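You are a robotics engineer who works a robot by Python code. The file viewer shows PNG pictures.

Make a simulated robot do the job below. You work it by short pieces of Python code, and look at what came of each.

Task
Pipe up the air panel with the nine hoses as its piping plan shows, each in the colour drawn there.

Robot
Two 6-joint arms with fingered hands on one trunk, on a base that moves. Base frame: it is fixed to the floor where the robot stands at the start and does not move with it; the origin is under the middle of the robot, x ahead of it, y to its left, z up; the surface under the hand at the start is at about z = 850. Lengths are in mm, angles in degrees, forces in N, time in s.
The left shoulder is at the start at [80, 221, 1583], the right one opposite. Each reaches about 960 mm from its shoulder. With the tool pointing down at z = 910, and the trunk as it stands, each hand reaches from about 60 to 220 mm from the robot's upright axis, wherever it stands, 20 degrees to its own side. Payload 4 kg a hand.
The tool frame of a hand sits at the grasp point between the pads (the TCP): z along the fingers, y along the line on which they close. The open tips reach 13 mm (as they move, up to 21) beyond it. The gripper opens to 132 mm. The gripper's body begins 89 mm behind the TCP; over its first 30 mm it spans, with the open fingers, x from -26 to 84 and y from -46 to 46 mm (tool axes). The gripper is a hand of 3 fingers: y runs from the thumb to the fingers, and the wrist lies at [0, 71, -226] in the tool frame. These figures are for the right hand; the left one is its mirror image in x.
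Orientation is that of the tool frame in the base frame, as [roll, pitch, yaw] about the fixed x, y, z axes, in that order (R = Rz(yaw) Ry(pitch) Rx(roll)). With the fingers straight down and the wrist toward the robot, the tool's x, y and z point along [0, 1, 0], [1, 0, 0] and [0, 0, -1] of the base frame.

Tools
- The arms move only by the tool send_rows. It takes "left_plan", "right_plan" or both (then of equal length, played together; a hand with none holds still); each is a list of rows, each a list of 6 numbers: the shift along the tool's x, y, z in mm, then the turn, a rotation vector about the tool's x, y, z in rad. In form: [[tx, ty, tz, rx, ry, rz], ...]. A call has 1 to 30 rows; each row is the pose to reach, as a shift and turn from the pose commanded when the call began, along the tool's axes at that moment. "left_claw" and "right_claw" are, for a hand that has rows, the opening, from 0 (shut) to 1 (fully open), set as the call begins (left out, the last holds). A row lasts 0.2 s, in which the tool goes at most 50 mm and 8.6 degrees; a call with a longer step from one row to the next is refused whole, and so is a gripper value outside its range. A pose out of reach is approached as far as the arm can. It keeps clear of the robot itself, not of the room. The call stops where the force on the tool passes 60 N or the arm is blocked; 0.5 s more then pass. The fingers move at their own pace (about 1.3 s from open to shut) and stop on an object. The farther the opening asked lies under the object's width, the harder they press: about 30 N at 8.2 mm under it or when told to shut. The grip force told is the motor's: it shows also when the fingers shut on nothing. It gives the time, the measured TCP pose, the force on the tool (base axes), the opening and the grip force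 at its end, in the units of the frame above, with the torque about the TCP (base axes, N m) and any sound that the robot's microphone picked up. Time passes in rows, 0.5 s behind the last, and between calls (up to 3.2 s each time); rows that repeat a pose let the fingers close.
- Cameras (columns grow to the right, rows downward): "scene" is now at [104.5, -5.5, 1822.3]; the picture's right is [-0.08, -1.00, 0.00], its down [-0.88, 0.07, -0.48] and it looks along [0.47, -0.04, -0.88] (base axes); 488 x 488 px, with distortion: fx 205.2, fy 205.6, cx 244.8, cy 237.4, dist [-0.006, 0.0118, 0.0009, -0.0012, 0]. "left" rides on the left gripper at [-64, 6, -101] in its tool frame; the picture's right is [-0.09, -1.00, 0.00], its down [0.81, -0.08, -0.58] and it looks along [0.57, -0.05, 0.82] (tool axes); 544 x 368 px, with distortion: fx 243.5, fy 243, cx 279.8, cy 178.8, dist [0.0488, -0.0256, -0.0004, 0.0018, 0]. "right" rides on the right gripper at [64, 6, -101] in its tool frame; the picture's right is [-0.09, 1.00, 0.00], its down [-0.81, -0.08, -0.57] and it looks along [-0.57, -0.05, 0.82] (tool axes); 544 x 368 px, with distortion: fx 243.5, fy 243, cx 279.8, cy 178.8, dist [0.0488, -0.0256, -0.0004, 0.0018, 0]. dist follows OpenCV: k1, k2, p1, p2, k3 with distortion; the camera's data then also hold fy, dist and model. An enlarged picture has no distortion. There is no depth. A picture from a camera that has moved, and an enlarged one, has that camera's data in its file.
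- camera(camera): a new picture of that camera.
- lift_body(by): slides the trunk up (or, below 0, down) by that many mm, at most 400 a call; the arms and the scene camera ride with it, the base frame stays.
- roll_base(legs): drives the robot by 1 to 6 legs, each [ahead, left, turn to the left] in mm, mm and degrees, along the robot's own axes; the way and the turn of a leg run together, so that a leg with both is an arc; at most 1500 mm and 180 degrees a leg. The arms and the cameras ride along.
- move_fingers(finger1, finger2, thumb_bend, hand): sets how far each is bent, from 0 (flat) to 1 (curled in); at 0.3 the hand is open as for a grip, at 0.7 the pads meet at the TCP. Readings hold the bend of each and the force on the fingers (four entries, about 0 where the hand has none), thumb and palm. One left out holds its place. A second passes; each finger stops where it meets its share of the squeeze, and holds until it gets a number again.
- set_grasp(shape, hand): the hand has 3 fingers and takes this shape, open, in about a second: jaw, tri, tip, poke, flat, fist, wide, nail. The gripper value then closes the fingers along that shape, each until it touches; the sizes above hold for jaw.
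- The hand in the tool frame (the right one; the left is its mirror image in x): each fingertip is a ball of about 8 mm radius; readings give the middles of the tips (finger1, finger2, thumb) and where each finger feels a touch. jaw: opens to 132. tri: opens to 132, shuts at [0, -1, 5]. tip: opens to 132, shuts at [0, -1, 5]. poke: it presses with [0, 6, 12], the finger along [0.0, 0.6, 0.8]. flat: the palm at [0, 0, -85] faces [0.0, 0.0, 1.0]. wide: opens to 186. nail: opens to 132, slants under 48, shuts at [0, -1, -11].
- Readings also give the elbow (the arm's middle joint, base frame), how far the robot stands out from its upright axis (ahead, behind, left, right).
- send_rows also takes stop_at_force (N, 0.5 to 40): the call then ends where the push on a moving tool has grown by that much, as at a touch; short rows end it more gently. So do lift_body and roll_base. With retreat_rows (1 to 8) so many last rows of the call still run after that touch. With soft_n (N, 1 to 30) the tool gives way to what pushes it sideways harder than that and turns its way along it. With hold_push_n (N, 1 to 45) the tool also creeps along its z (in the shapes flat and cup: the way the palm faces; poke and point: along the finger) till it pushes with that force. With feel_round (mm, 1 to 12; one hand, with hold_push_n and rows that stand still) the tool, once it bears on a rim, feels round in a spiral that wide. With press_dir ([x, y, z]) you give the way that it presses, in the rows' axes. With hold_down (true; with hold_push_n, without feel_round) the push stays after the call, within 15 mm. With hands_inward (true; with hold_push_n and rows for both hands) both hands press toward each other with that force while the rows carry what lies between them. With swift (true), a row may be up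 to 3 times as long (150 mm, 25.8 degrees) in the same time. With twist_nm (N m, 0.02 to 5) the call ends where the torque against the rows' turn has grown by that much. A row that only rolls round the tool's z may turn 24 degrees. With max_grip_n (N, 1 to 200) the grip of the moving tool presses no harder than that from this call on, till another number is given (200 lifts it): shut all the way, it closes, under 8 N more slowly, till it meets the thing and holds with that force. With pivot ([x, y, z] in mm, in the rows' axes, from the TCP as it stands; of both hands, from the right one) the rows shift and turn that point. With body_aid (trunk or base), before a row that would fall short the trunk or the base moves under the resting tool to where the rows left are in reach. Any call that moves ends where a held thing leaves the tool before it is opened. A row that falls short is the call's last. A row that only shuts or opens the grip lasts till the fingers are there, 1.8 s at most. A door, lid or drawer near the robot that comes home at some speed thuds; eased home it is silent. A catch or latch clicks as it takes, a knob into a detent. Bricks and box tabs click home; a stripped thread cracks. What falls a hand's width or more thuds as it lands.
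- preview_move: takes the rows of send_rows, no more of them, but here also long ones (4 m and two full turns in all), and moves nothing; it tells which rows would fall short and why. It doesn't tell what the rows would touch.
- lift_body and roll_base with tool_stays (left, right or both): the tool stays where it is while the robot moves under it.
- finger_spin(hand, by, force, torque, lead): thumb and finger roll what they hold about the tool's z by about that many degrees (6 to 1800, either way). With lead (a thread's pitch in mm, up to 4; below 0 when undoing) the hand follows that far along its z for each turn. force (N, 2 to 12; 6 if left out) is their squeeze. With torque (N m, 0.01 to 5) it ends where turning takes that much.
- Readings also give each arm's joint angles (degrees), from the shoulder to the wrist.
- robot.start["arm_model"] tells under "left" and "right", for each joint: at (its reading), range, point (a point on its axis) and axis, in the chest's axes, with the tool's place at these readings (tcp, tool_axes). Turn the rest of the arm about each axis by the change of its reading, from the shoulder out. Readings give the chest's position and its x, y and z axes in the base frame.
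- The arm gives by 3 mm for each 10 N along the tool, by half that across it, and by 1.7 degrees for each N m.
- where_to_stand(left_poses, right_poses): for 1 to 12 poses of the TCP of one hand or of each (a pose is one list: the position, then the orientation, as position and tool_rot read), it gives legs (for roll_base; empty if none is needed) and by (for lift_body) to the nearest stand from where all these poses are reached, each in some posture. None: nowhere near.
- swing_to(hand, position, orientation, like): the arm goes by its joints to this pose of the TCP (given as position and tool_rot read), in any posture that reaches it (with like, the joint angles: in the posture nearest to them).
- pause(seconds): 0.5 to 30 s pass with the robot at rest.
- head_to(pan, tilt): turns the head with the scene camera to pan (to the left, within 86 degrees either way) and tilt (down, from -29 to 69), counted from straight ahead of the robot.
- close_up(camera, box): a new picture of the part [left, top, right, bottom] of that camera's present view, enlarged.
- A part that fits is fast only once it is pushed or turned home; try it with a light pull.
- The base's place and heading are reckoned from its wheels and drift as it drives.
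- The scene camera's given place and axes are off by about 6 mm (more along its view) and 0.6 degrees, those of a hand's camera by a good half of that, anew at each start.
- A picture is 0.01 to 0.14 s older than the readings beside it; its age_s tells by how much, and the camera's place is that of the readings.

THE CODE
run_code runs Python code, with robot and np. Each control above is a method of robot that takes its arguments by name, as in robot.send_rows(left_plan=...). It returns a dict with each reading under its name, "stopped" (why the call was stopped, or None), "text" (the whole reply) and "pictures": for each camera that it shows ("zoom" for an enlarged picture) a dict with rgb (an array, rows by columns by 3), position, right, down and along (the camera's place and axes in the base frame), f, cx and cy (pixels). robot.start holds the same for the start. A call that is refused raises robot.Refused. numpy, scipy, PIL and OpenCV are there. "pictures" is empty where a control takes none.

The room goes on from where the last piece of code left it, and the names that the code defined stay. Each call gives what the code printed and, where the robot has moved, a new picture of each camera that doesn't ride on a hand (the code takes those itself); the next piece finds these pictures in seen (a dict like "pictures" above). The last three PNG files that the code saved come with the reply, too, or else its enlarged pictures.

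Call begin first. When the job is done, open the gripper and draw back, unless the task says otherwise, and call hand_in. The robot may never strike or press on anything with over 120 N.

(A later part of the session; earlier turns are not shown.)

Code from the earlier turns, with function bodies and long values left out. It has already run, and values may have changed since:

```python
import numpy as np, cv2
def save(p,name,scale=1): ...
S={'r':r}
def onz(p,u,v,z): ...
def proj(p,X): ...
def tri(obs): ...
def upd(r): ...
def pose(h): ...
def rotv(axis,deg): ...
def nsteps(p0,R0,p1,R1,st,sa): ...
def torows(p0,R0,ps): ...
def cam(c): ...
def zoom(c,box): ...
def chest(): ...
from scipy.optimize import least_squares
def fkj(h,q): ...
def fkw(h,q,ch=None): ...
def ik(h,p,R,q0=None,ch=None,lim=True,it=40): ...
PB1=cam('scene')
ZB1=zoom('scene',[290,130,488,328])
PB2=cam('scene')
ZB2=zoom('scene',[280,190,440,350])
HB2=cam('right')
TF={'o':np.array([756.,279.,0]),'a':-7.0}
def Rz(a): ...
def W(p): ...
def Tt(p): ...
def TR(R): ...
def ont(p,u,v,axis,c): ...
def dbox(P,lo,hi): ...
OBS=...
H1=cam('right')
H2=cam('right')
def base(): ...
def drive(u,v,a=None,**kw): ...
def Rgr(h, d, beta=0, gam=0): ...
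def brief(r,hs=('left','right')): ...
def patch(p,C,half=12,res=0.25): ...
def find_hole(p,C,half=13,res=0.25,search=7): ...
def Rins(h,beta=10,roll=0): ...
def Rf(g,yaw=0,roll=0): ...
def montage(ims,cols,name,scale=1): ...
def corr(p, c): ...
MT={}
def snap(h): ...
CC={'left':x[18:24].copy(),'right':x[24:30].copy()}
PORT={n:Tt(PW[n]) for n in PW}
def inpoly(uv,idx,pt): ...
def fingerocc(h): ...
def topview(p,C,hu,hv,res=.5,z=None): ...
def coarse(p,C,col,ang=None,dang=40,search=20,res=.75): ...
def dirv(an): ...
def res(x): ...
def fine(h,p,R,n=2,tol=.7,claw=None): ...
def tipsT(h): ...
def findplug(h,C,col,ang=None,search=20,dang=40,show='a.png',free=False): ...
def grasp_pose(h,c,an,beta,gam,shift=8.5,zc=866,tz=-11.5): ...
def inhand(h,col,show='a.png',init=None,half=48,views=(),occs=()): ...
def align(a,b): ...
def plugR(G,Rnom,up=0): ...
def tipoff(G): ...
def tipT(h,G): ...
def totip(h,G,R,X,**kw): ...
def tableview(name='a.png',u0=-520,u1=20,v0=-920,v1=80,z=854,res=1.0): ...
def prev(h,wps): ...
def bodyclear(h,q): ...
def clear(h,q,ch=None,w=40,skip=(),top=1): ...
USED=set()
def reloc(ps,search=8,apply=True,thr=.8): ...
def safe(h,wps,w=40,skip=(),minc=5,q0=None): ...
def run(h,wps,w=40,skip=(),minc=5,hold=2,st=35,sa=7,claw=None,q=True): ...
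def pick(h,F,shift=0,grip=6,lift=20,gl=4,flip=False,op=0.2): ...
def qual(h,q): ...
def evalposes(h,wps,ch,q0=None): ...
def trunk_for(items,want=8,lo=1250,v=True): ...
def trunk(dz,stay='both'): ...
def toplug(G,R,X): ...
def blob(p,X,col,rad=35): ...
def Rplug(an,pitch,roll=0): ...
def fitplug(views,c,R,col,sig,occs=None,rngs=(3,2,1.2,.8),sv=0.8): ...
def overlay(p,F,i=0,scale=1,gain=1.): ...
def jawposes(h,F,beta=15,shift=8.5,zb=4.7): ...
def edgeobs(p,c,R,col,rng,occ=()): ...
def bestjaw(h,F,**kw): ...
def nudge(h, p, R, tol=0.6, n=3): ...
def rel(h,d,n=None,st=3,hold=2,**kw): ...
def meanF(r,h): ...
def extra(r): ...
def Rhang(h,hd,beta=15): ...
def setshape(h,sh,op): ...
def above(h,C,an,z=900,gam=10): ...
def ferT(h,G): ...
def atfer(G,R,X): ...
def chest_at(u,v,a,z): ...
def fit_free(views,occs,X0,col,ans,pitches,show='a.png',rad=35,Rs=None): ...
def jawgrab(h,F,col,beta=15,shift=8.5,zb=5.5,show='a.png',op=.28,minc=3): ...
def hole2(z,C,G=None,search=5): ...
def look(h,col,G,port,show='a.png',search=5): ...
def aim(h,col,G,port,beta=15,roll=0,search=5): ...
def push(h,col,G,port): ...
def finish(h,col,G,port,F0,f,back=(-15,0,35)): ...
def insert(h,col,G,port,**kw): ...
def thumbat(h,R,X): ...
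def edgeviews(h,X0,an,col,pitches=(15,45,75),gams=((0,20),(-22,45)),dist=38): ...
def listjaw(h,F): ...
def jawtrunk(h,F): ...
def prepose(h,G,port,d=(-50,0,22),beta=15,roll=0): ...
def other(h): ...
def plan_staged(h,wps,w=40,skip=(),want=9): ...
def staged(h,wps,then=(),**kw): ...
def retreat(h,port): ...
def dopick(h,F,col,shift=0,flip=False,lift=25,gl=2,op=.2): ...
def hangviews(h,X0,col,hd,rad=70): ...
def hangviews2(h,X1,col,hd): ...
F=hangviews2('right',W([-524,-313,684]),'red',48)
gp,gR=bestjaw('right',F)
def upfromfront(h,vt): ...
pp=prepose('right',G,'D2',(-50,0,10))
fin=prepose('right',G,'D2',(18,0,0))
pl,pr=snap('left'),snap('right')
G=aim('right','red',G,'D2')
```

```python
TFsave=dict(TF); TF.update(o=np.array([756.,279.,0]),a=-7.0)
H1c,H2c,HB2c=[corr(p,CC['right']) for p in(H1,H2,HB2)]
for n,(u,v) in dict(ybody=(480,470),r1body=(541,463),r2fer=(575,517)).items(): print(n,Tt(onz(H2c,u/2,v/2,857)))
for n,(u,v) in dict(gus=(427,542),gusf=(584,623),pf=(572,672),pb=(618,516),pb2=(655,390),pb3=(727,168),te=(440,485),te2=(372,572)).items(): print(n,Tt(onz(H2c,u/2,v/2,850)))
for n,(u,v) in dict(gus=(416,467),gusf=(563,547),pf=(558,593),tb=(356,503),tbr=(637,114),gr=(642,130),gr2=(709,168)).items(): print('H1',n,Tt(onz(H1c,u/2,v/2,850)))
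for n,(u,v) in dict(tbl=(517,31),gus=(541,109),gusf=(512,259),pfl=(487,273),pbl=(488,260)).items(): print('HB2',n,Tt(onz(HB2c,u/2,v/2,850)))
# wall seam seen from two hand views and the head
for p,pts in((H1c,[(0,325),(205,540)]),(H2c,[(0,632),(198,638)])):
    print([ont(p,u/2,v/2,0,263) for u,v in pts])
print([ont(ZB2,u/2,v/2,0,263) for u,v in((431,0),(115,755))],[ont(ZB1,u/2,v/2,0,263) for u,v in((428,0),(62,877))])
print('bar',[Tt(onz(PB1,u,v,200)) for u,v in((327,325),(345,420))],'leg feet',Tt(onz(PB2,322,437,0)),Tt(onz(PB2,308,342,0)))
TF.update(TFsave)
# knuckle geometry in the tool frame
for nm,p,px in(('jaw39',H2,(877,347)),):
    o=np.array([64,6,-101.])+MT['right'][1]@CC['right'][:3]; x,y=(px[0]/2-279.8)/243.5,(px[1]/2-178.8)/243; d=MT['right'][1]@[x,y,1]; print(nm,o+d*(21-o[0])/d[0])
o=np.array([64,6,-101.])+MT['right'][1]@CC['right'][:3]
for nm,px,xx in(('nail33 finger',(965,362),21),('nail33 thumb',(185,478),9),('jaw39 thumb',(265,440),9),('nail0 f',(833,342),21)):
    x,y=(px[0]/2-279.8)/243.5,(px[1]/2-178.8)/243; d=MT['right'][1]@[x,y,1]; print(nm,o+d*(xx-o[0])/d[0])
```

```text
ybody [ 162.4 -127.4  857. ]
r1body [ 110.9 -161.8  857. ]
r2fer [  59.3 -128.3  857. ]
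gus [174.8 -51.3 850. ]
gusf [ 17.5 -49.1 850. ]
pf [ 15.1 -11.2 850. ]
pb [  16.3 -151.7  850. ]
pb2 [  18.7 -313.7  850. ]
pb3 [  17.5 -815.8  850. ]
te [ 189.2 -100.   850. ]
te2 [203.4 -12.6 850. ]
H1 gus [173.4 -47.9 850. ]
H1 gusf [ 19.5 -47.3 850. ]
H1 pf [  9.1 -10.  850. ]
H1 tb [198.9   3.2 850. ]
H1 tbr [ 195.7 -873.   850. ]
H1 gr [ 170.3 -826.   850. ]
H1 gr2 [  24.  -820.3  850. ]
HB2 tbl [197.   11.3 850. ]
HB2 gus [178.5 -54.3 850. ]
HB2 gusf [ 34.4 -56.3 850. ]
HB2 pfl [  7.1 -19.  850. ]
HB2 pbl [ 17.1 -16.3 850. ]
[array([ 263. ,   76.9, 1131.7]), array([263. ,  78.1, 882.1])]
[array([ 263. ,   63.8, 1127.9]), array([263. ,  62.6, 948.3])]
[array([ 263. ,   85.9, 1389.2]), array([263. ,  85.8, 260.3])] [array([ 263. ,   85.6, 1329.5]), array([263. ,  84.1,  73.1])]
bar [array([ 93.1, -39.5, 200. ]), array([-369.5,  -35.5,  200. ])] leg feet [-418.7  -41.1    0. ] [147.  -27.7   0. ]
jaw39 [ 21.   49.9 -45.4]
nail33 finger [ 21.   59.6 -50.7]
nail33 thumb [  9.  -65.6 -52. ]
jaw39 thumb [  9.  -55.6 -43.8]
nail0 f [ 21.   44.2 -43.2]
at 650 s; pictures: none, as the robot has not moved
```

```python
WALL=265.
OBS['wall']=lambda P:WALL-P[:,0]
def dgus(P,v0):
    n=np.array([495,158.]);n/=np.linalg.norm(n)
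    d1=np.maximum.reduce([(P[:,0]-170)*n[0]+(P[:,2]-850)*n[1],12-P[:,0],P[:,2]-1350,850-P[:,2]]); d2=np.abs(P[:,1]-v0)-4
    return np.hypot(np.maximum(d1,0),np.maximum(d2,0))+np.minimum(np.maximum(d1,d2),0)
OBS['gusL']=lambda P:dgus(P,-42); OBS['gusR']=lambda P:dgus(P,-810)
SHP={'left':None,'right':None}
def handsph(h,w=40):
    s=1 if h=='right' else -1; sh=SHP[h] or S['r'][h+'_shape']; L=[]
    if sh=='nail': F_=[(-11,w/2+8,8.5),(-14,w/2+26,10),(-32,w*.45+37,10),(-51,w*.4+48,11),(-72,w*.2+42,11)]
    elif sh=='flat': F_=[(14,38,8.5),(-10,38,10),(-32,38,10),(-51,38,11),(-72,38,11)]
    else: F_=[(4.5,w/2+8,8.5),(-6,w/2+22,10),(-25,w*.4+30,10),(-45,w*.3+40,11),(-68,w*.15+38,11)]
    for z,y,r in F_: L+=[([12,y,z],r),([-12,y,z],r),([0,-y-(5 if z<-40 and sh!='flat' else 0),z],r)]
    L+=[([0,19,-105],29),([0,-19,-105],29),([0,8,-135],38),([0,35,-178],38),([s*68,6,-105],19),([s*45,6,-112],14),([-s*32,0,-112],14)]
    return np.array([l[0] for l in L],float),np.array([l[1] for l in L],float)
def spheres(h,q,ch=None,w=40):
    c,C=ch or chest(); p,R,P,A_=fkj(h,q); P=c+P@C.T; p=c+C@p; R=C@R; a6=C@A_[4]; sh,el,wr=P[1],P[2],P[4]
    A=[sh+(el-sh)*t for t in np.linspace(0,1,6)]+[el+(wr-el)*t for t in np.linspace(.13,.87,7)]+[wr+a6*14,wr-a6*14]
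    r=[100,75,60,60,60,62]+[54,48,44,34,34,36,44]+[42,42]
    Hc,Hr=handsph(h,w)
    return np.vstack([A,p+Hc@R.T]),np.r_[r,Hr],['up']*5+['elbow']+['fore']*7+['wrist']*2+['tip']*3+['finger']*12+['palm']*4+['cam']*3
BIN=np.array([-89,715.])
def baseclear(u,v,a):
    t=np.linspace(0,2*np.pi,60); pts=[]
    for sx,cx in((1,145),(-1,-210)):
        for sy in(1,-1): pts+=[[cx+80*sx*np.cos(x),sy*(148+80*np.sin(x))] for x in np.linspace(0,np.pi/2,6)]
    pts+=[[x,s*228] for x in np.linspace(-210,145,8) for s in(1,-1)]+[[x,y] for x in(225,-290) for y in np.linspace(-148,148,7)]
    P=np.array(pts)@Rz(a)[:2,:2].T+[u,v]; P3=np.c_[P,np.zeros(len(P))]
    return min((round(np.linalg.norm(P-BIN,axis=1).min()-125),'bin'),(round(dbox(P3,[-455,-70,-1],[185,-3,1]).min()) if v>0 else 999,'tableframe'),(round(245-P[:,0].max()),'wall'))
SHP['left']='nail'
def gappose(u,v,gam=0,z=860,beta=0):
    R=Rgr('left',dirv(90),beta,gam); return W([u,v,z])-R@np.array([0,-.5,-11.5]),R
KP=[gappose(106,-151),gappose(115,-116),gappose(110,-100)]
res=[]
for hd in(0,-15,-30,-45,-60):
  for bu in(-60,-100,-140,-180,-220):
    for bv in(270,300,330,360,390):
        bc=baseclear(bu,bv,hd)
        if bc[0]<20: continue
        for cz in(1582,1520,1460,1400,1340):
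            ch=chest_at(bu,bv,hd,cz); m=(99,); q=np.array([-75-hd,20,0,60,-80,-90,0.])
            for p_,R_ in KP:
                q,e=ik('left',p_,R_,q,ch,lim=False)
                m=min(m,clear('left',q,ch,w=28,skip=('table',)),(round(qual('left',q)*3),'qual')) if e<1 else (-99,)
                if e>=1: break
            res.append((m,hd,bu,bv,cz,bc,np.round(q).astype(int).tolist()))
res.sort(key=lambda r:-r[0][0])
for r in res[:14]: print(r)
SHP['left']=None
```

```text
((8, 'gusL', 'cam'), -30, -140, 300, 1340, (23, 'tableframe'), [-45, 31, 0, 70, 41, -108, 87])
((8, 'gusL', 'cam'), -30, -180, 300, 1340, (23, 'tableframe'), [-42, 33, 0, 67, 41, -110, 83])
((4, 'gusL', 'fore'), -30, -220, 300, 1340, (23, 'tableframe'), [-38, 36, 0, 62, 40, -111, 78])
((2, 'qual'), -30, -220, 300, 1400, (23, 'tableframe'), [-38, 37, 0, 51, 38, -102, 72])
((-88, 'qual'), -30, -220, 330, 1340, (47, 'bin'), [-39, 80, 0, -27, 39, -74, 51])
((-90, 'qual'), -15, -140, 300, 1340, (43, 'tableframe'), [-57, 80, 0, -28, 40, -72, 52])
((-99,), 0, -60, 270, 1582, (45, 'tableframe'), [-76, 45, 0, 14, 36, -72, 61])
((-99,), 0, -60, 270, 1520, (45, 'tableframe'), [-76, 47, 0, 18, 36, -78, 64])
((-99,), 0, -60, 270, 1460, (45, 'tableframe'), [-76, 49, 0, 22, 37, -84, 68])
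((-99,), 0, -60, 270, 1400, (45, 'tableframe'), [-76, 49, 0, 30, 38, -90, 72])
((-99,), 0, -60, 300, 1582, (63, 'bin'), [-77, 46, 0, 14, 35, -72, 63])
((-99,), 0, -60, 300, 1520, (63, 'bin'), [-77, 49, 0, 16, 36, -77, 65])
((-99,), 0, -60, 300, 1460, (63, 'bin'), [-77, 51, 0, 20, 36, -83, 68])
((-99,), 0, -60, 300, 1400, (63, 'bin'), [-77, 53, 0, 25, 37, -88, 72])
at 650 s; pictures: none, as the robot has not moved
```

```python
SHP['left']='nail'
KP=[gappose(106,-151),gappose(120,-122)]
res=[]
for hd in(0,-10,-20,-30,-45,-60):
  for bu in(-40,-70,-100,-130,-160,-190):
    for bv in(260,280,300,320,345):
        bc=baseclear(bu,bv,hd)
        if bc[0]<25: continue
        for cz in(1500,1450,1400,1350):
            ch=chest_at(bu,bv,hd,cz); m=(99,); q=np.array([-75-hd,31,0,65,41,-105,85.])
            for p_,R_ in KP:
                q,e=ik('left',p_,R_,q,ch,lim=False)
                m=min(m,clear('left',q,ch,w=28,skip=('table',)),(round(qual('left',q)*3),'qual')) if e<1 else (-99,)
                if e>=1: break
            res.append((m,hd,bu,bv,cz,bc,np.round(q).astype(int).tolist()))
res.sort(key=lambda r:-r[0][0])
for r in res[:14]: print(r)
m,hd,bu,bv,cz,bc,q=res[0]; print(clear('left',np.array(q,float),chest_at(bu,bv,hd,cz),w=28,top=7))
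SHP['left']=None
```

```text
((18, 'estop', 'elbow'), -20, -160, 300, 1350, (34, 'tableframe'), [-51, 46, 0, 44, 39, -101, 75])
((18, 'gusL', 'fore'), -30, -160, 320, 1350, (26, 'bin'), [-44, 41, 0, 52, 39, -103, 79])
((14, 'gusL', 'fore'), -30, -190, 320, 1350, (40, 'bin'), [-41, 43, 0, 48, 39, -103, 76])
((13, 'estop', 'elbow'), 0, -70, 260, 1350, (35, 'tableframe'), [-73, 44, 0, 47, 39, -101, 77])
((13, 'qual'), 0, -100, 260, 1350, (35, 'tableframe'), [-71, 47, 0, 42, 38, -101, 74])
((11, 'estop', 'elbow'), -20, -130, 300, 1350, (34, 'tableframe'), [-54, 43, 0, 48, 39, -101, 79])
((10, 'qual'), -10, -130, 280, 1350, (33, 'tableframe'), [-61, 47, 0, 41, 38, -101, 74])
((8, 'estop', 'up'), 0, -40, 260, 1350, (35, 'tableframe'), [-76, 42, 0, 51, 40, -101, 81])
((8, 'estop', 'elbow'), -10, -100, 280, 1350, (33, 'tableframe'), [-64, 44, 0, 46, 39, -101, 78])
((3, 'estop', 'elbow'), -10, -70, 280, 1350, (33, 'tableframe'), [-66, 42, 0, 50, 40, -100, 81])
((2, 'estop', 'up'), -20, -100, 300, 1350, (34, 'tableframe'), [-57, 41, 0, 52, 40, -101, 82])
((-13, 'estop', 'up'), -10, -40, 280, 1350, (33, 'tableframe'), [-69, 41, 0, 53, 40, -100, 84])
((-14, 'estop', 'up'), -20, -70, 300, 1350, (30, 'bin'), [-59, 40, 0, 54, 40, -100, 85])
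((-24, 'estop', 'elbow'), -20, -70, 300, 1400, (30, 'bin'), [-59, 41, 0, 43, 39, -92, 78])
[(8, 'table', 'tip'), (16, 'wall', 'wrist'), (32, 'estop', 'elbow'), (33, 'gusL', 'cam'), (39, 'panel', 'finger'), (56, 'air', 'finger'), (96, 'mani', 'finger'), (814, 'body', 'elbow')]
at 650 s; pictures: none, as the robot has not moved
```

```python
def scenezooms(groups=(('A1','AIR','B1','B2','IN','U1','L1'),('C1','C2','D1','U2','U3','U4','L4'))):
    p=cam('scene'); out=[]
    for g in groups:
        uv=proj(p,W([PORT[n] for n in g])); lo=uv.min(0)-10; hi=uv.max(0)+10
        if lo.min()<0 or hi.max()>487: lo=np.clip(lo,0,470); hi=np.clip(hi,lo+15,487)
        out.append(zoom('scene',[*lo,*hi]))
    return out
SO=[]
run('left',[(W([-330,40,1080]),Rf(75,5))])
for dz,pts in((0,[(0,52),(25,40),(-25,60),(10,68)]),(-170,[(0,45),(-25,25),(28,55)])):
    trunk(dz)
    for pan,tilt in pts:
        upd(robot.head_to(pan=pan,tilt=tilt)); upd(robot.pause(seconds=.5)); n=0
        for z in scenezooms():
            for nme,C in PORT.items():
                if nme in USED: continue
                f=find_hole(z,C,half=24,search=16)
                if f and f[1]>.8: SO.append((z,nme,f[2],f[0]-C)); n+=1
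        print(pan,tilt,n,np.mean([o[3] for o in SO[-n:]],0))
trunk(1582-chest()[0][2]); upd(robot.head_to(pan=0,tilt=52))
def res(x):
    return np.r_[np.ravel([(proj(corr(z,x),W(PORT[n]))[0]-uv)*np.linalg.norm(W(PORT[n])-z['position'])/z['f'] for z,n,uv,d in SO]),x[:3]/8,x[3:]/.6]
s=least_squares(res,np.zeros(6),loss='soft_l1'); CC['scene']=s.x; print(s.x.round(2).tolist(),res(s.x)[:-6].std(),res(s.x*0)[:-6].std())
```

```text
0 52 14 [0.  5.1 1.8]
25 40 14 [ 0.   6.  -2.9]
-25 60 13 [0.  2.8 6.5]
10 68 13 [ 0.   4.1 -2. ]
0 45 13 [0.  4.5 3.1]
-25 25 12 [0.  4.5 7. ]
28 55 15 [ 0.   4.8 -2.2]
[-0.26, 7.18, -2.16, 0.35, 0.29, -0.24] 0.37290536466556423 2.677721537584086
at 672 s; pictures: scene, 687_zoom.png, 691_zoom.png, 692_zoom.png
```

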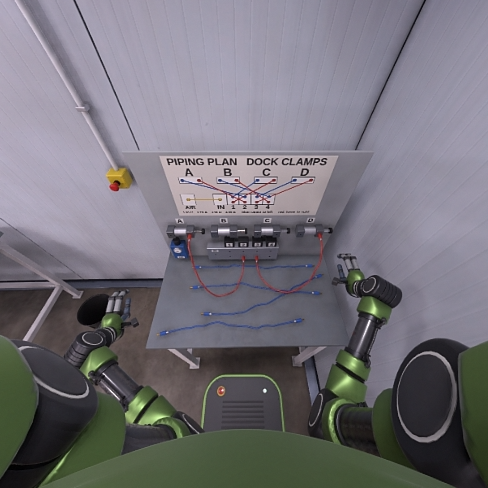

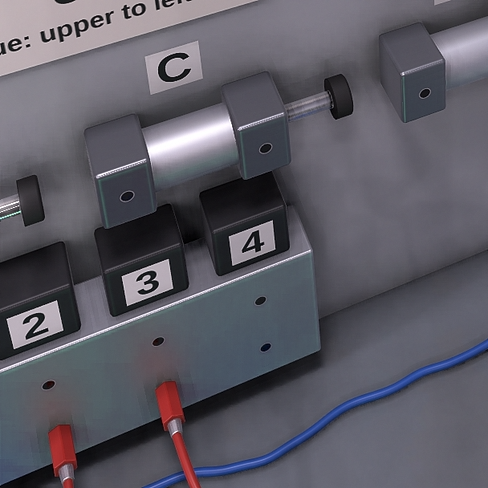

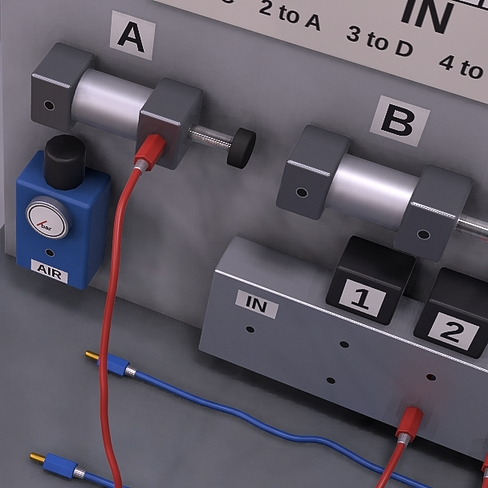

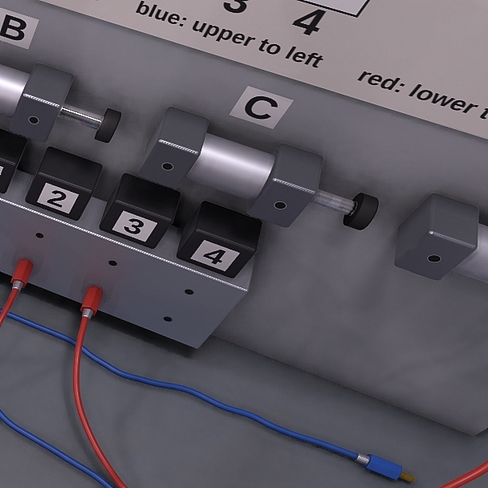

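```python
_cam0=cam; _zoom0=zoom
def cam(c):
    p=_cam0(c); return corr(p,CC['scene']) if c=='scene' else p
def zoom(c,box):
    p=_zoom0(c,box); return corr(p,CC['scene']) if c=='scene' else p
def boxzoom(Xs,m=6):
    uv=proj(cam('scene'),W(Xs)); lo=np.clip(uv.min(0)-m,0,470); hi=np.clip(uv.max(0)+m,lo+15,487); return zoom('scene',[*lo,*hi])
upd(robot.head_to(pan=0,tilt=35)); upd(robot.pause(seconds=.5)); reloc(scenezooms(),search=6)
LM=[np.array([0.,v,z]) for v in(-175,-300,-420,-540,-660) for z in(1225,1330,1410)]
def lmzooms(): return [boxzoom([[0,v,z] for v in vs for z in(1170,1465)]) for vs in((-100,-480),(-360,-740))]
def gpatch(zs,C,half,res=.75):
    for z in zs:
        P=patch(z,C,half,res)
        if P is not None: return z,cv2.GaussianBlur(P.astype(np.float32),(0,0),1.2)
    return None,None
zs=lmzooms(); REF=[gpatch(zs,C,27)[1] for C in LM]; print([None if r is None else round(float(r.std())) for r in REF])
def reloc_poster(search=30,apply=True):
    zs=lmzooms(); obs=[]
    for C,ref in zip(LM,REF):
        if ref is None or ref.std()<12: continue
        z,P=gpatch(zs,C,27+search)
        if P is None: continue
        m=cv2.matchTemplate(P,ref,cv2.TM_CCOEFF_NORMED); i,j=np.unravel_index(m.argmax(),m.shape); sc=m[i,j]
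        if sc<.75 or not(0<i<m.shape[0]-1 and 0<j<m.shape[1]-1): continue
        dj=.5*(m[i,j-1]-m[i,j+1])/(m[i,j-1]-2*sc+m[i,j+1]); di=.5*(m[i-1,j]-m[i+1,j])/(m[i-1,j]-2*sc+m[i+1,j]); c=(m.shape[0]-1)/2
        X=C-np.array([0,(j+dj-c)*.75,(i+di-c)*.75]); obs.append((z,C,proj(z,W(X))[0]))
    if len(obs)<4: print('poster: too few',len(obs)); return None
    c0=np.array([0,-420.,0]); mv=lambda x,X:c0+x[:3]*[1,1,0]+(X-c0)@Rz(x[2]).T
    res=lambda x:np.ravel([(proj(p,W(mv(x,C)))[0]-uv)*np.linalg.norm(W(C)-p['position'])/p['f'] for p,C,uv in obs])
    s=least_squares(res,np.zeros(3),loss='cauchy'); print('poster n',len(obs),'shift',s.x.round(2).tolist(),'med %.2f'%np.median(np.abs(res(s.x))))
    if apply: TF['o']=W(mv(s.x,np.zeros(3))); TF['a']=float(TF['a']+s.x[2])
    return s.x
def lookat(X):
    b=base(); d=np.array(X,float)-np.r_[b[:2],chest()[0][2]+280]; pan=np.degrees(np.arctan2(d[1],d[0]))-b[2]; tilt=np.degrees(np.arctan2(-d[2],np.hypot(*d[:2])-80))
    upd(robot.head_to(pan=float(np.clip(pan,-85,85)),tilt=float(np.clip(tilt,-28,68)))); upd(robot.pause(seconds=.5))
drive(-880,-395); 
def homepose(h,x=470,y=270,z=1060,g=55):
    b=base(); s=1 if h=='left' else -1; return W(np.r_[b[:2],chest()[0][2]-1582]+Rz(b[2])@np.array([x,s*y,z])),Rf(g,b[2])
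for h in('left','right'): run(h,[homepose(h,z=1100,g=65)])
drive(-880,330); drive(-700,340,-10)
lookat([0,-300,1150]); reloc_poster(); reloc_poster(search=10); reloc(scenezooms(),search=8,apply=False); print(base())
```

```text
reloc ['A1', 'B1', 'B2', 'AIR', 'IN', 'U1', 'L1', 'C1', 'C2', 'D1', 'U2', 'U3', 'U4', 'L4'] shift [-0.2 -0.2  0. ] rms 0.30
[41, 23, 43, 42, 36, 35, 36, 40, 34, 15, 30, 33, 6, 22, 43]
base [-881.4 -394.9   -1.1] None [559.0, 290.0, 479.0, 445.0]
UNSAFE left
left [-406.5 -133.7 1097.5] q [ 13.7 -24.8   0.  126.7   5.9 -77.6 -13.7] margin 20 err 0.0 jump 6 (-37, 'body', 'elbow')
Traceback (most recent call last):
  File "code109", line 39, in <module>
    for h in('left','right'): run(h,[homepose(h,z=1100,g=65)])
                              ~~~^^^^^^^^^^^^^^^^^^^^^^^^^^^^^
  File "code60", line 6, in run
    if not safe(h,wps,w,skip,minc): raise RuntimeError('unsafe path')
                                    ^^^^^^^^^^^^^^^^^^^^^^^^^^^^^^^^^
RuntimeError: unsafe path
at 676 s; pictures: scene, 700_zoom.png, 702_zoom.png, 704_zoom.png
```

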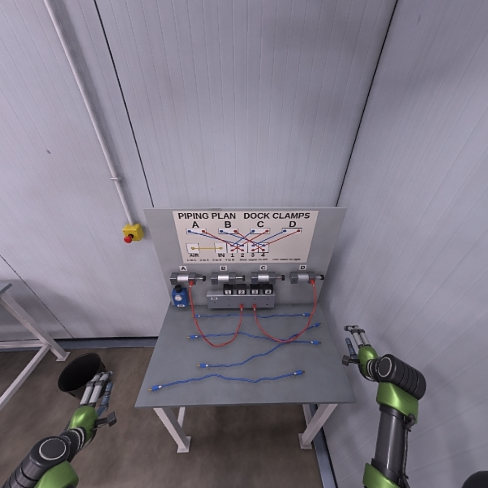

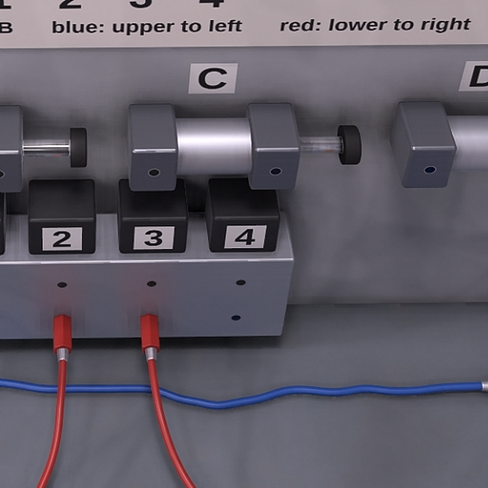

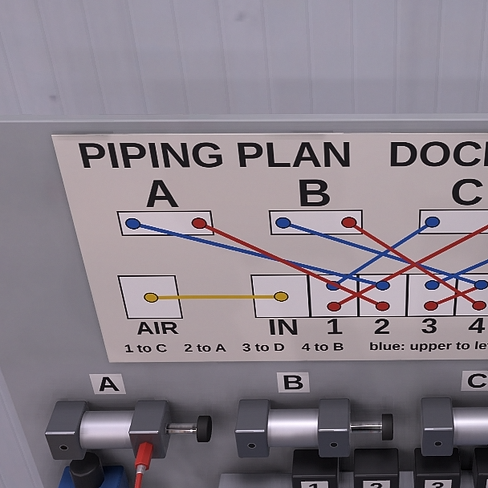

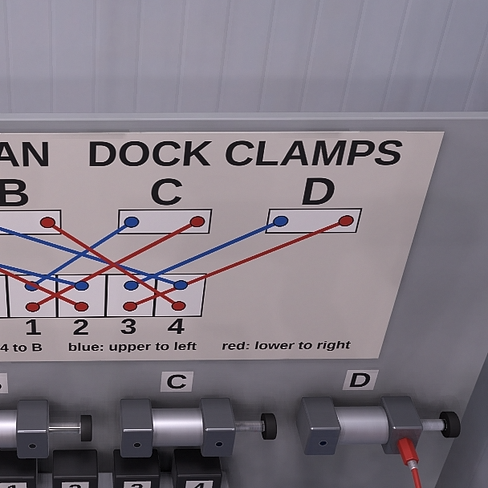

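```python
for h in('left','right'): run(h,[homepose(h,x=540,y=250,z=1100,g=62)],minc=-40)
drive(-880,330); drive(-720,340,-10)
lookat([0,-300,1150]); reloc_poster(); reloc_poster(search=10); reloc(scenezooms(),search=8,apply=False); print(base())
save(cam('scene'),'a.png',1)
```

```text
base [-873.7  310.6   -1.5] None [563.0, 290.0, 298.0, 300.0]
base [-723.5  343.4  -10.3] None [561.0, 290.0, 301.0, 297.0]
poster n 14 shift [-2.12, -13.76, -0.5] med 0.13
poster n 14 shift [0.03, -0.0, 0.02] med 0.16
reloc ['A1', 'B1', 'B2', 'AIR', 'IN', 'U1', 'L1', 'U2', 'B2', 'C1', 'C2', 'D1', 'U1', 'U2', 'U3', 'U4', 'L4'] shift [-0.   0.7 -0. ] rms 0.31
[-727.9  351.    -9.8]
at 689 s; pictures: scene, a.png
```

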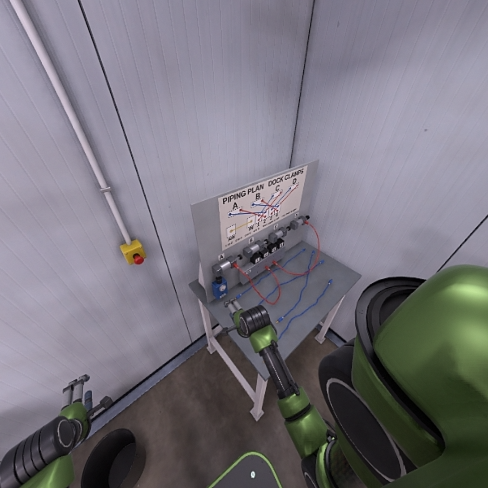

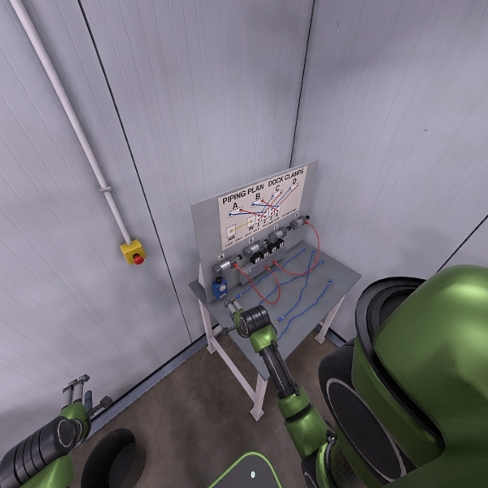

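```python
def keep(p):
    q=dict(p); Rr=Rz(TF['a']); q['position']=Tt(p['position'])
    for k in('right','down','along'): q[k]=np.array(p[k])@Rr
    return q
lookat([0,300,800])
E1=keep(boxzoom([[150,150,1130],[270,280,1270],[150,280,1130],[270,150,1270]],4)); B1=keep(boxzoom([[-240,560,0],[60,870,300],[-240,870,0],[60,560,300],[-240,560,300],[-240,870,300]],4)); L1_=keep(boxzoom([[-470,20,0],[270,20,0],[-470,-80,300],[270,-80,300]],4))
montage([E1['rgb'],B1['rgb'],L1_['rgb']],3,'a.png')
for cz in(1582,1340):
    ch=chest_at(-165,310,-25,cz)
    for h,q in(('right',[80,0,0,112,0,-62,0]),('left',[-55,-15,0,112,0,-70,0])):
        p_,R_,P=fkw(h,np.array(q,float),ch); print(cz,h,Tt(p_),Tt(P[2]),Tt(P[4]),clear(h,np.array(q,float),ch,top=3))
```

```text
1582 right [-341.2 -497.9 1230.1] [-197.    40.1 1207.5] [-283.1 -279.8 1300.6] [(130, 'panel', 'up'), (140, 'cyl', 'elbow'), (154, 'gusL', 'up'), (444, 'body', 'elbow')]
1582 left [  80.6   20.1 1062.2] [ -10.9  536.5 1210.2] [  48.8  197.7 1214.9] [(33, 'gusL', 'tip'), (49, 'panel', 'finger'), (53, 'estop', 'wrist'), (382, 'body', 'elbow')]
1340 right [-341.2 -497.9  988.1] [-197.    40.1  965.5] [-283.1 -279.8 1058.6] [(56, 'table', 'elbow'), (100, 'air', 'elbow'), (104, 'panel', 'up'), (444, 'body', 'elbow')]
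1340 left [ 80.6  20.1 820.2] [-10.9 536.5 968.2] [ 48.8 197.7 972.9] [(-14, 'table', 'tip'), (33, 'gusL', 'tip'), (49, 'panel', 'finger'), (382, 'body', 'elbow')]
at 691 s; pictures: scene, a.png
```

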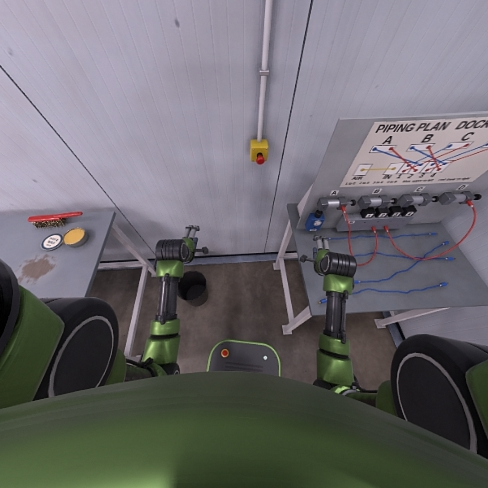

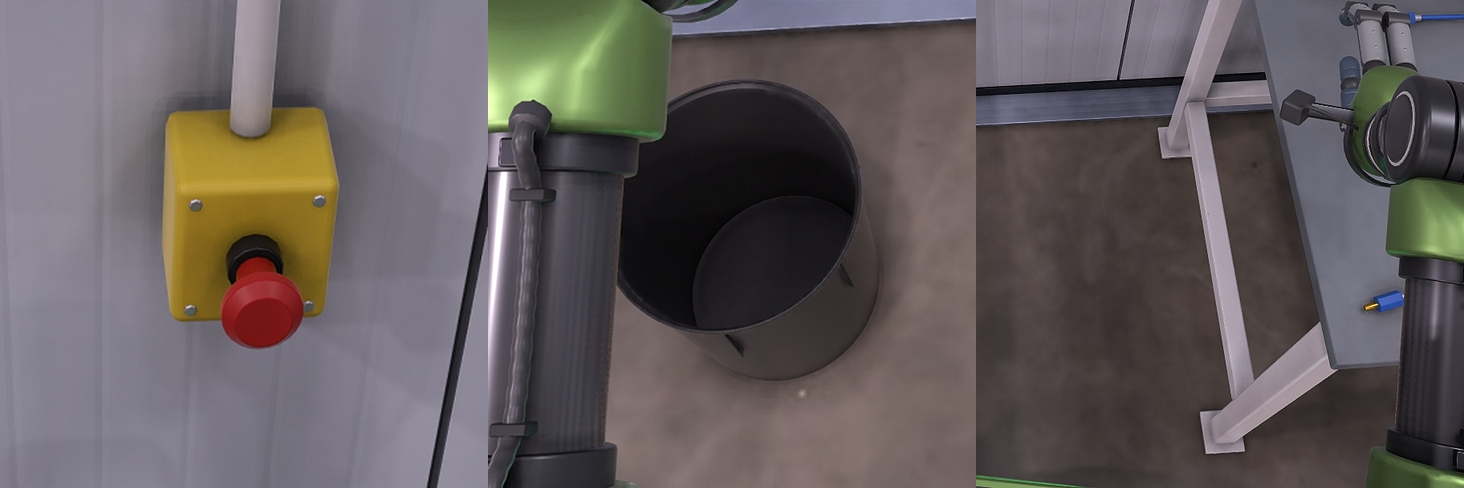

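```python
def jrun(h,qs,w=40,skip=(),minc=10,hold=2,st=35,sa=7,**kw):
    q0=np.array(S['r'][h+'_joint angles'],float); p_m,R_m=pose(h); p_f,R_f,_=fkw(h,q0); dp=p_m-p_f if kw.pop('keepoff',True) else 0; ps=[]; cl=(999,)
    for q1 in qs:
        q1=np.array(q1,float); n=1
        while True:
            qq=[q0+(q1-q0)*k/n for k in range(n+1)]; P=[fkw(h,q)[:2] for q in qq]
            if all(nsteps(*a,*b,st,sa)==1 for a,b in zip(P,P[1:])) and np.abs(q1-q0).max()/n<8: break
            n+=1
        cl=min([cl]+[clear(h,q,w=w,skip=skip) for q in qq[1:]]); ps+=[(p+dp,R) for p,R in P[1:]]; q0=q1
    print('jrun',h,len(ps),cl)
    if cl[0]<minc: raise RuntimeError('unsafe')
    ps+=[ps[-1]]*hold; p0,R0=p_m,R_m
    while ps:
        ch,ps=ps[:30],ps[30:]; r=upd(robot.send_rows(**{h+'_plan':torows(p0,R0,ch)},**kw))
        if r['stopped'] or 'out of reach' in r['text']: brief(r,(h,)); raise RuntimeError('stopped')
        p0,R0=ch[-1]
    brief(r,(h,)); return r
QR=[80,0,0,112,0,-62,0]; QL=[-55,-15,0,126,0,-85,0]
jrun('right',[[45,-8,0,112,0,-70,0],QR]); jrun('left',[QL])
drive(-430,340,-25); lookat([0,-300,1150]); reloc_poster(); print(base())
lookat([0,300,800])
E2=keep(boxzoom([[150,150,1130],[270,280,1270],[150,280,1130],[270,150,1270]],4)); L2_=keep(boxzoom([[-100,20,0],[270,120,0],[-100,-80,300],[270,-80,300]],4))
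lookat([-90,715,100]); B2=keep(boxzoom([[-240,560,0],[60,870,300],[-240,870,0],[60,560,300],[-240,560,300],[-240,870,300]],4)); 
montage([E2['rgb'],B2['rgb'],L2_['rgb']],3,'a.png')
```

```text
jrun right 22 (179, 'cyl', 'tip')
right T [-679.2 -475.5 1225.6] F [-0.5  0.5  0.2] w 33.8 g 0.0 q [ 80   0   0 112   0 -62   0]
  stopped: None ['left_mean force: [-0.09, 0.11, 0.46]', 'right_mean force: [-0.29, 0.06, 0.12]']
jrun left 14 (237, 'body', 'elbow')
left T [-419.2  149.5 1136.8] F [-0.5  0.   0.4] w 31.2 g 0.1 q [-55 -15   0 126   0 -85   0]
  stopped: None ['left_mean force: [-0.79, -0.34, 0.29]', 'right_mean force: [0.34, 0.06, -0.19]']
base [-438.8  341.1  -24. ] None [368.0, 290.0, 352.0, 826.0]
poster n 14 shift [-3.65, -0.31, 0.14] med 0.13
[-433.3  342.5  -24.1]
at 709 s; pictures: scene, a.png
```

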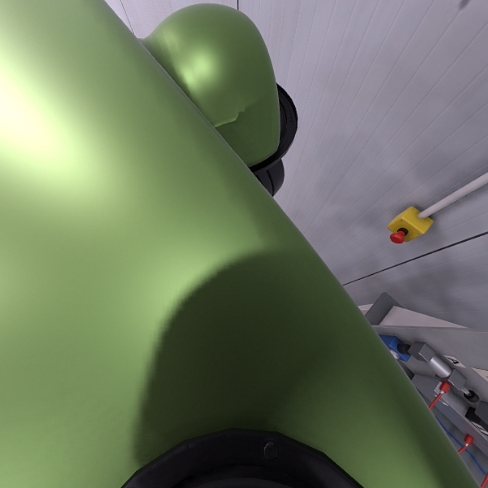

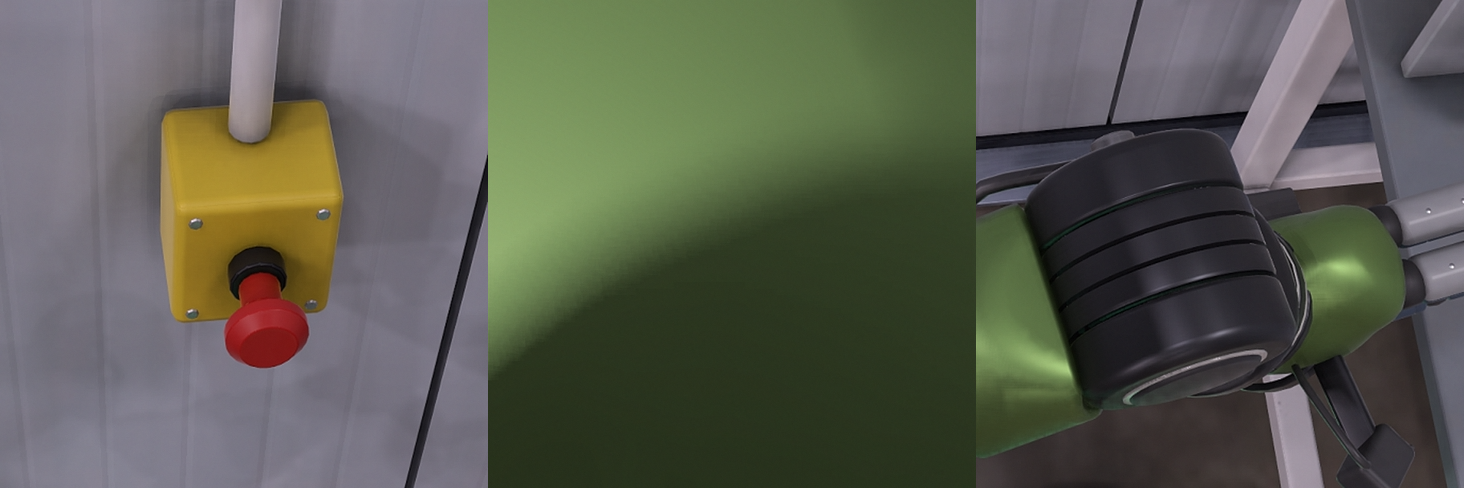

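```python
for n,a,b in(('button',(263,317),(267,339)),('screw tl',(195,205),(195,223)),('screw tr',(319,201),(323,214)),('screw bl',(190,310),(192,314)),('back l',(170,112),(166,109)),('back r',(323,107),(322,100))):
    print(n,*tri([(E1,*a),(E2,*b)]))
print('seam foot',*tri([(L1_,1120-976,80),(L2_,1111-976,123)]),'bar/leg',*tri([(L1_,1186-976,103),(L2_,1243-976,189)]))
print('skirt foot',onz(L1_,20,124,0),onz(L1_,150,117,0),'feet',onz(L1_,1200-976,412,8),onz(L1_,1206-976,453,8),onz(L1_,1158-976,128,8),onz(L1_,1163-976,158,8))
for z in(160,200,240): print('bar',z,onz(L1_,1187-976,110,z),onz(L1_,1229-976,385,z))
def circ(P):
    P=np.array(P)[:,:2]; s=least_squares(lambda x:np.linalg.norm(P-x[:2],axis=1)-x[2],np.r_[P.mean(0),100]); return s.x
print('bin foot',circ([onz(B1,u-488,v,0) for u,v in((785,380),(830,364),(868,322),(879,275),(730,368),(700,345))]))
for z in(240,270,300): print(z,circ([onz(B1,u-488,v,z) for u,v in((745,80),(810,97),(856,160),(858,222),(800,305),(722,333),(655,320),(622,280),(672,100))]))
TFs=dict(TF); TF.update(o=np.array([756.,279.,0]),a=-7.0); a,b=[keep(corr(p,CC['scene'])) for p in(ZB1,ZB2)]; TF.update(TFs)
for n,x,y in(('button',(214,243),(197,294)),('back l',(143,124),(135,160)),('back r',(249,127),(240,166)),('A1',(696,594),(639,660)),('A2',(847,604),(776,670)),('gus',(374,592),(387,576))): print('old',n,*tri([(a,x[0]/2,x[1]/2),(b,y[0]/2,y[1]/2)]))
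```

```text
button [ 161.2  212.8 1198.5] [0.34, 0.34]
screw tl [ 205.2  243.4 1230.1] [0.21, 0.21]
screw tr [ 204.5  183.2 1230.3] [0.2, 0.2]
screw bl [ 202.9  243.6 1171.8] [0.13, 0.13]
back l [ 270.2  250.4 1236.8] [0.08, 0.08]
back r [ 266.   175.2 1239.4] [0.78, 0.78]
seam foot [283.   76.1  36. ] [0.94, 0.94] bar/leg [129.  -18.5 226.8] [3.25, 3.25]
skirt foot [213.1 345.2   0. ] [212.3  67.2   0. ] feet [-380.3    4.9    8. ] [-447.6    5.1    8. ] [178.9   3.9   8. ] [110.8   2.9   8. ]
bar 160 [145.5 -29.8 160. ] [-363.   -22.1  160. ]
bar 200 [126.8 -20.9 200. ] [-369.5  -13.4  200. ]
bar 240 [108.  -11.9 240. ] [-376.    -4.6  240. ]
bin foot [-80.  717.3 100.3]
240 [-72.2 720.8 121.4]
270 [-82.9 713.6 119.1]
300 [-93.5 706.4 116.8]
old button [ 162.9  204.2 1200.9] [0.62, 0.62]
old back l [ 265.4  245.5 1239.9] [0.11, 0.11]
old back r [ 263.7  168.3 1241.5] [0.68, 0.68]
old A1 [ -41.3  -77.9 1089.9] [0.19, 0.19]
old A2 [ -41.8 -164.5 1090.8] [0.48, 0.48]
old gus [172.8 -49.9 851.1] [0.11, 0.11]
at 709 s; pictures: none, as the robot has not moved
```

```python
BIN=np.array([-81,716.]); WALL=265.
OBS['estop']=lambda P:np.minimum(dbox(P,[202,173,1160],[268,253,1241]),dbox(P,[159,191,1177],[205,235,1221]))
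OBS['gusL']=lambda P:dgus(P,-46)
def baseclear(u,v,a):
    pts=[]
    for sx,cx in((1,145),(-1,-210)):
        for sy in(1,-1): pts+=[[cx+80*sx*np.cos(x),sy*(148+80*np.sin(x))] for x in np.linspace(0,np.pi/2,6)]
    pts+=[[x,s*228] for x in np.linspace(-210,145,12) for s in(1,-1)]+[[x,y] for x in(225,-290) for y in np.linspace(-148,148,7)]
    P=np.array(pts)@Rz(a)[:2,:2].T+[u,v]; P3=np.c_[P,np.zeros(len(P))]
    return min((round(np.linalg.norm(P-BIN,axis=1).min()-120),'bin'),(round(dbox(P3,[-455,-70,-1],[185,-15,1]).min()),'bar'),(round(min(dbox(P3,[110,-70,-1],[180,5,1]).min(),dbox(P3,[-450,-70,-1],[-380,5,1]).min())),'foot'),(round(210-P[:,0].max()),'skirt'))
def tippose(t,u,v,gam,z=859):
    R=Rgr('left',dirv(90),0,gam); return W([u,v,z])-R@np.array(t,float),R
KS=[('nail',gappose(106,-151)),('nail',gappose(112,-118)),('flat',tippose([0,-37,14],34,-112,-10)),('flat',tippose([0,-37,14],98,-112,5)),('flat',tippose([0,38,14],178,-120,6)),('flat',tippose([0,38,14],125,-120,-6))]
res=[]
for hd in(-15,-20,-25,-30,-35):
  for bu in(-120,-140,-160,-180,-200):
    for bv in(275,290,305,320):
        bc=baseclear(bu,bv,hd)
        if bc[0]<30: continue
        for cz in(1400,1370,1340,1310):
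            ch=chest_at(bu,bv,hd,cz); m=[]; q=np.array([-75-hd,31,0,65,41,-105,85.])
            for sh,(p_,R_) in KS:
                SHP['left']=sh; q,e=ik('left',p_,R_,q,ch,lim=False)
                cl=clear('left',q,ch,w=28,skip=('table',('panel','tip'),('panel','finger'),('gusL','cam')),top=4)
                m.append(min(min((c[0]-(10 if c[1]=='estop' else 0),)+c[1:] for c in cl),(round(qual('left',q)*2.5),'qual')) if e<1 else (-99,))
                if e>=1: break
            res.append((min(m),hd,bu,bv,cz,bc,[x[0] for x in m],np.round(q).astype(int).tolist()))
res.sort(key=lambda r:-r[0][0]); SHP['left']=None
for r in res[:8]: print(r)
```

```text
((16, 'estop', 'elbow'), -30, -180, 305, 1370, (40, 'bar'), [16, 22, 21, 19, 25, 22], [-42, 38, 0, 57, 46, -106, 81])
((16, 'estop', 'elbow'), -35, -200, 305, 1400, (36, 'bar'), [16, 22, 21, 24, 26, 25], [-36, 36, 0, 56, 45, -105, 78])
((15, 'qual'), -15, -160, 275, 1370, (30, 'bar'), [15, 21, 20, 23, 26, 24], [-55, 43, 0, 49, 45, -105, 77])
((15, 'estop', 'elbow'), -25, -160, 290, 1370, (30, 'bar'), [15, 22, 22, 19, 25, 22], [-48, 38, 0, 58, 46, -106, 82])
((15, 'qual'), -25, -160, 305, 1340, (45, 'bar'), [16, 22, 20, 15, 20, 18], [-48, 41, 0, 57, 46, -108, 84])
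((15, 'gusL', 'fore'), -30, -180, 320, 1340, (44, 'bin'), [15, 21, 19, 15, 20, 18], [-43, 41, 0, 56, 46, -108, 84])
((15, 'gusL', 'fore'), -35, -200, 320, 1370, (45, 'bin'), [15, 21, 20, 19, 24, 21], [-37, 39, 0, 56, 46, -107, 81])
((14, 'qual'), -15, -120, 275, 1340, (30, 'bar'), [16, 22, 19, 14, 19, 18], [-59, 40, 0, 59, 47, -108, 85])
at 709 s; pictures: none, as the robot has not moved
```

```python
ST=(-185,305,-31); CZ=1380
setshape('left','nail',.2)
for ql in(S['r']['left_joint angles'],[-48,-25,0,134,0,-92,0],[-50,-30,0,136,0,-100,0]):
  for cz in(1582,CZ):
    out=[]
    for t in(0,.5,.8,1):
        ch=chest_at(-433+t*(ST[0]+433),342+t*(ST[1]-342),ST[2],cz); out.append(min(clear('left',np.array(ql,float),ch,w=26),clear('right',np.array(QR,float),ch)))
    print(cz,out,Tt(fkw('left',np.array(ql,float),ch)[0]))
print([baseclear(-433+t*(ST[0]+433),342+t*(ST[1]-342),ST[2]) for t in(0,.3,.6,.8,1)])
```

```text
1582 [(189, 'cyl', 'tip'), (78, 'panel', 'finger'), (6, 'panel', 'finger'), (-5, 'panel', 'finger')] [  27.6    6.9 1141.1]
1380 [(72, 'table', 'finger'), (58, 'air', 'finger'), (6, 'panel', 'finger'), (-5, 'panel', 'finger')] [ 27.6   6.9 939.1]
1582 [(202, 'panel', 'finger'), (108, 'panel', 'finger'), (84, 'panel', 'finger'), (66, 'estop', 'cam')] [  65.5   98.1 1120.7]
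1380 [(107, 'table', 'elbow'), (99, 'table', 'elbow'), (84, 'panel', 'finger'), (87, 'panel', 'finger')] [ 65.5  98.1 918.7]
1582 [(253, 'panel', 'finger'), (166, 'panel', 'finger'), (134, 'estop', 'cam'), (84, 'estop', 'cam')] [  43.1  159.6 1089.6]
1380 [(107, 'table', 'elbow'), (99, 'table', 'elbow'), (97, 'table', 'elbow'), (95, 'table', 'elbow')] [ 43.1 159.6 887.6]
[(56, 'foot'), (63, 'foot'), (54, 'bar'), (46, 'bar'), (39, 'bar')]
at 712 s; pictures: scene
```

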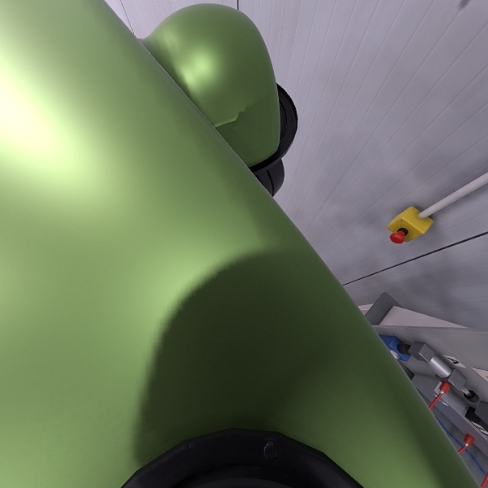

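```python
QL=[-52,-28,0,135,0,-97,0]; jrun('left',[QL],w=26)
drive(-433,342,ST[2]); drive(-260,318); lookat([0,-400,1250]); reloc_poster(search=15); print(base())
drive(*ST); lookat([0,-400,1250]); reloc_poster(search=15); reloc(scenezooms(),search=6,apply=False); print(base(),baseclear(*base()))
trunk(CZ-chest()[0][2],stay=None); brief(S['r']); lookat([120,0,1000])
```

```text
jrun left 4 (194, 'panel', 'finger')
left T [-195.3  195.3 1094.4] F [-0.5 -1.2 -0.4] w 25.8 g 0.1 q [-53 -28   0 135   0 -96   1]
  stopped: None ['left_mean force: [0.09, 0.45, 0.29]', 'right_mean force: [-0.28, -0.1, -0.13]']
base [-434.5  336.7  -31.1] None [309.0, 290.0, 414.0, 825.0]
base [-262.1  322.9  -31.2] None [308.0, 290.0, 413.0, 826.0]
poster n 13 shift [-2.92, 0.49, -0.05] med 0.16
[-259.9  322.2  -31.2]
base [-185.7  306.2  -31.5] None [307.0, 290.0, 413.0, 826.0]
poster n 11 shift [-1.78, -0.09, -0.07] med 0.19
reloc: too few 0
[-184.7  306.   -31.4] (39, 'bar')
left T [ 33.5 128.9 896. ] F [-0.6  0.2 -0.4] w 25.8 g 0.1 q [-53 -28   0 135   0 -96   1]
right T [-445.3 -481.2 1026.8] F [-0.6 -0.2  0. ] w 33.8 g 0.0 q [ 80   0   0 112   0 -62   0]
at 729 s; pictures: scene, 773_zoom.png, 775_zoom.png, 776_zoom.png
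```

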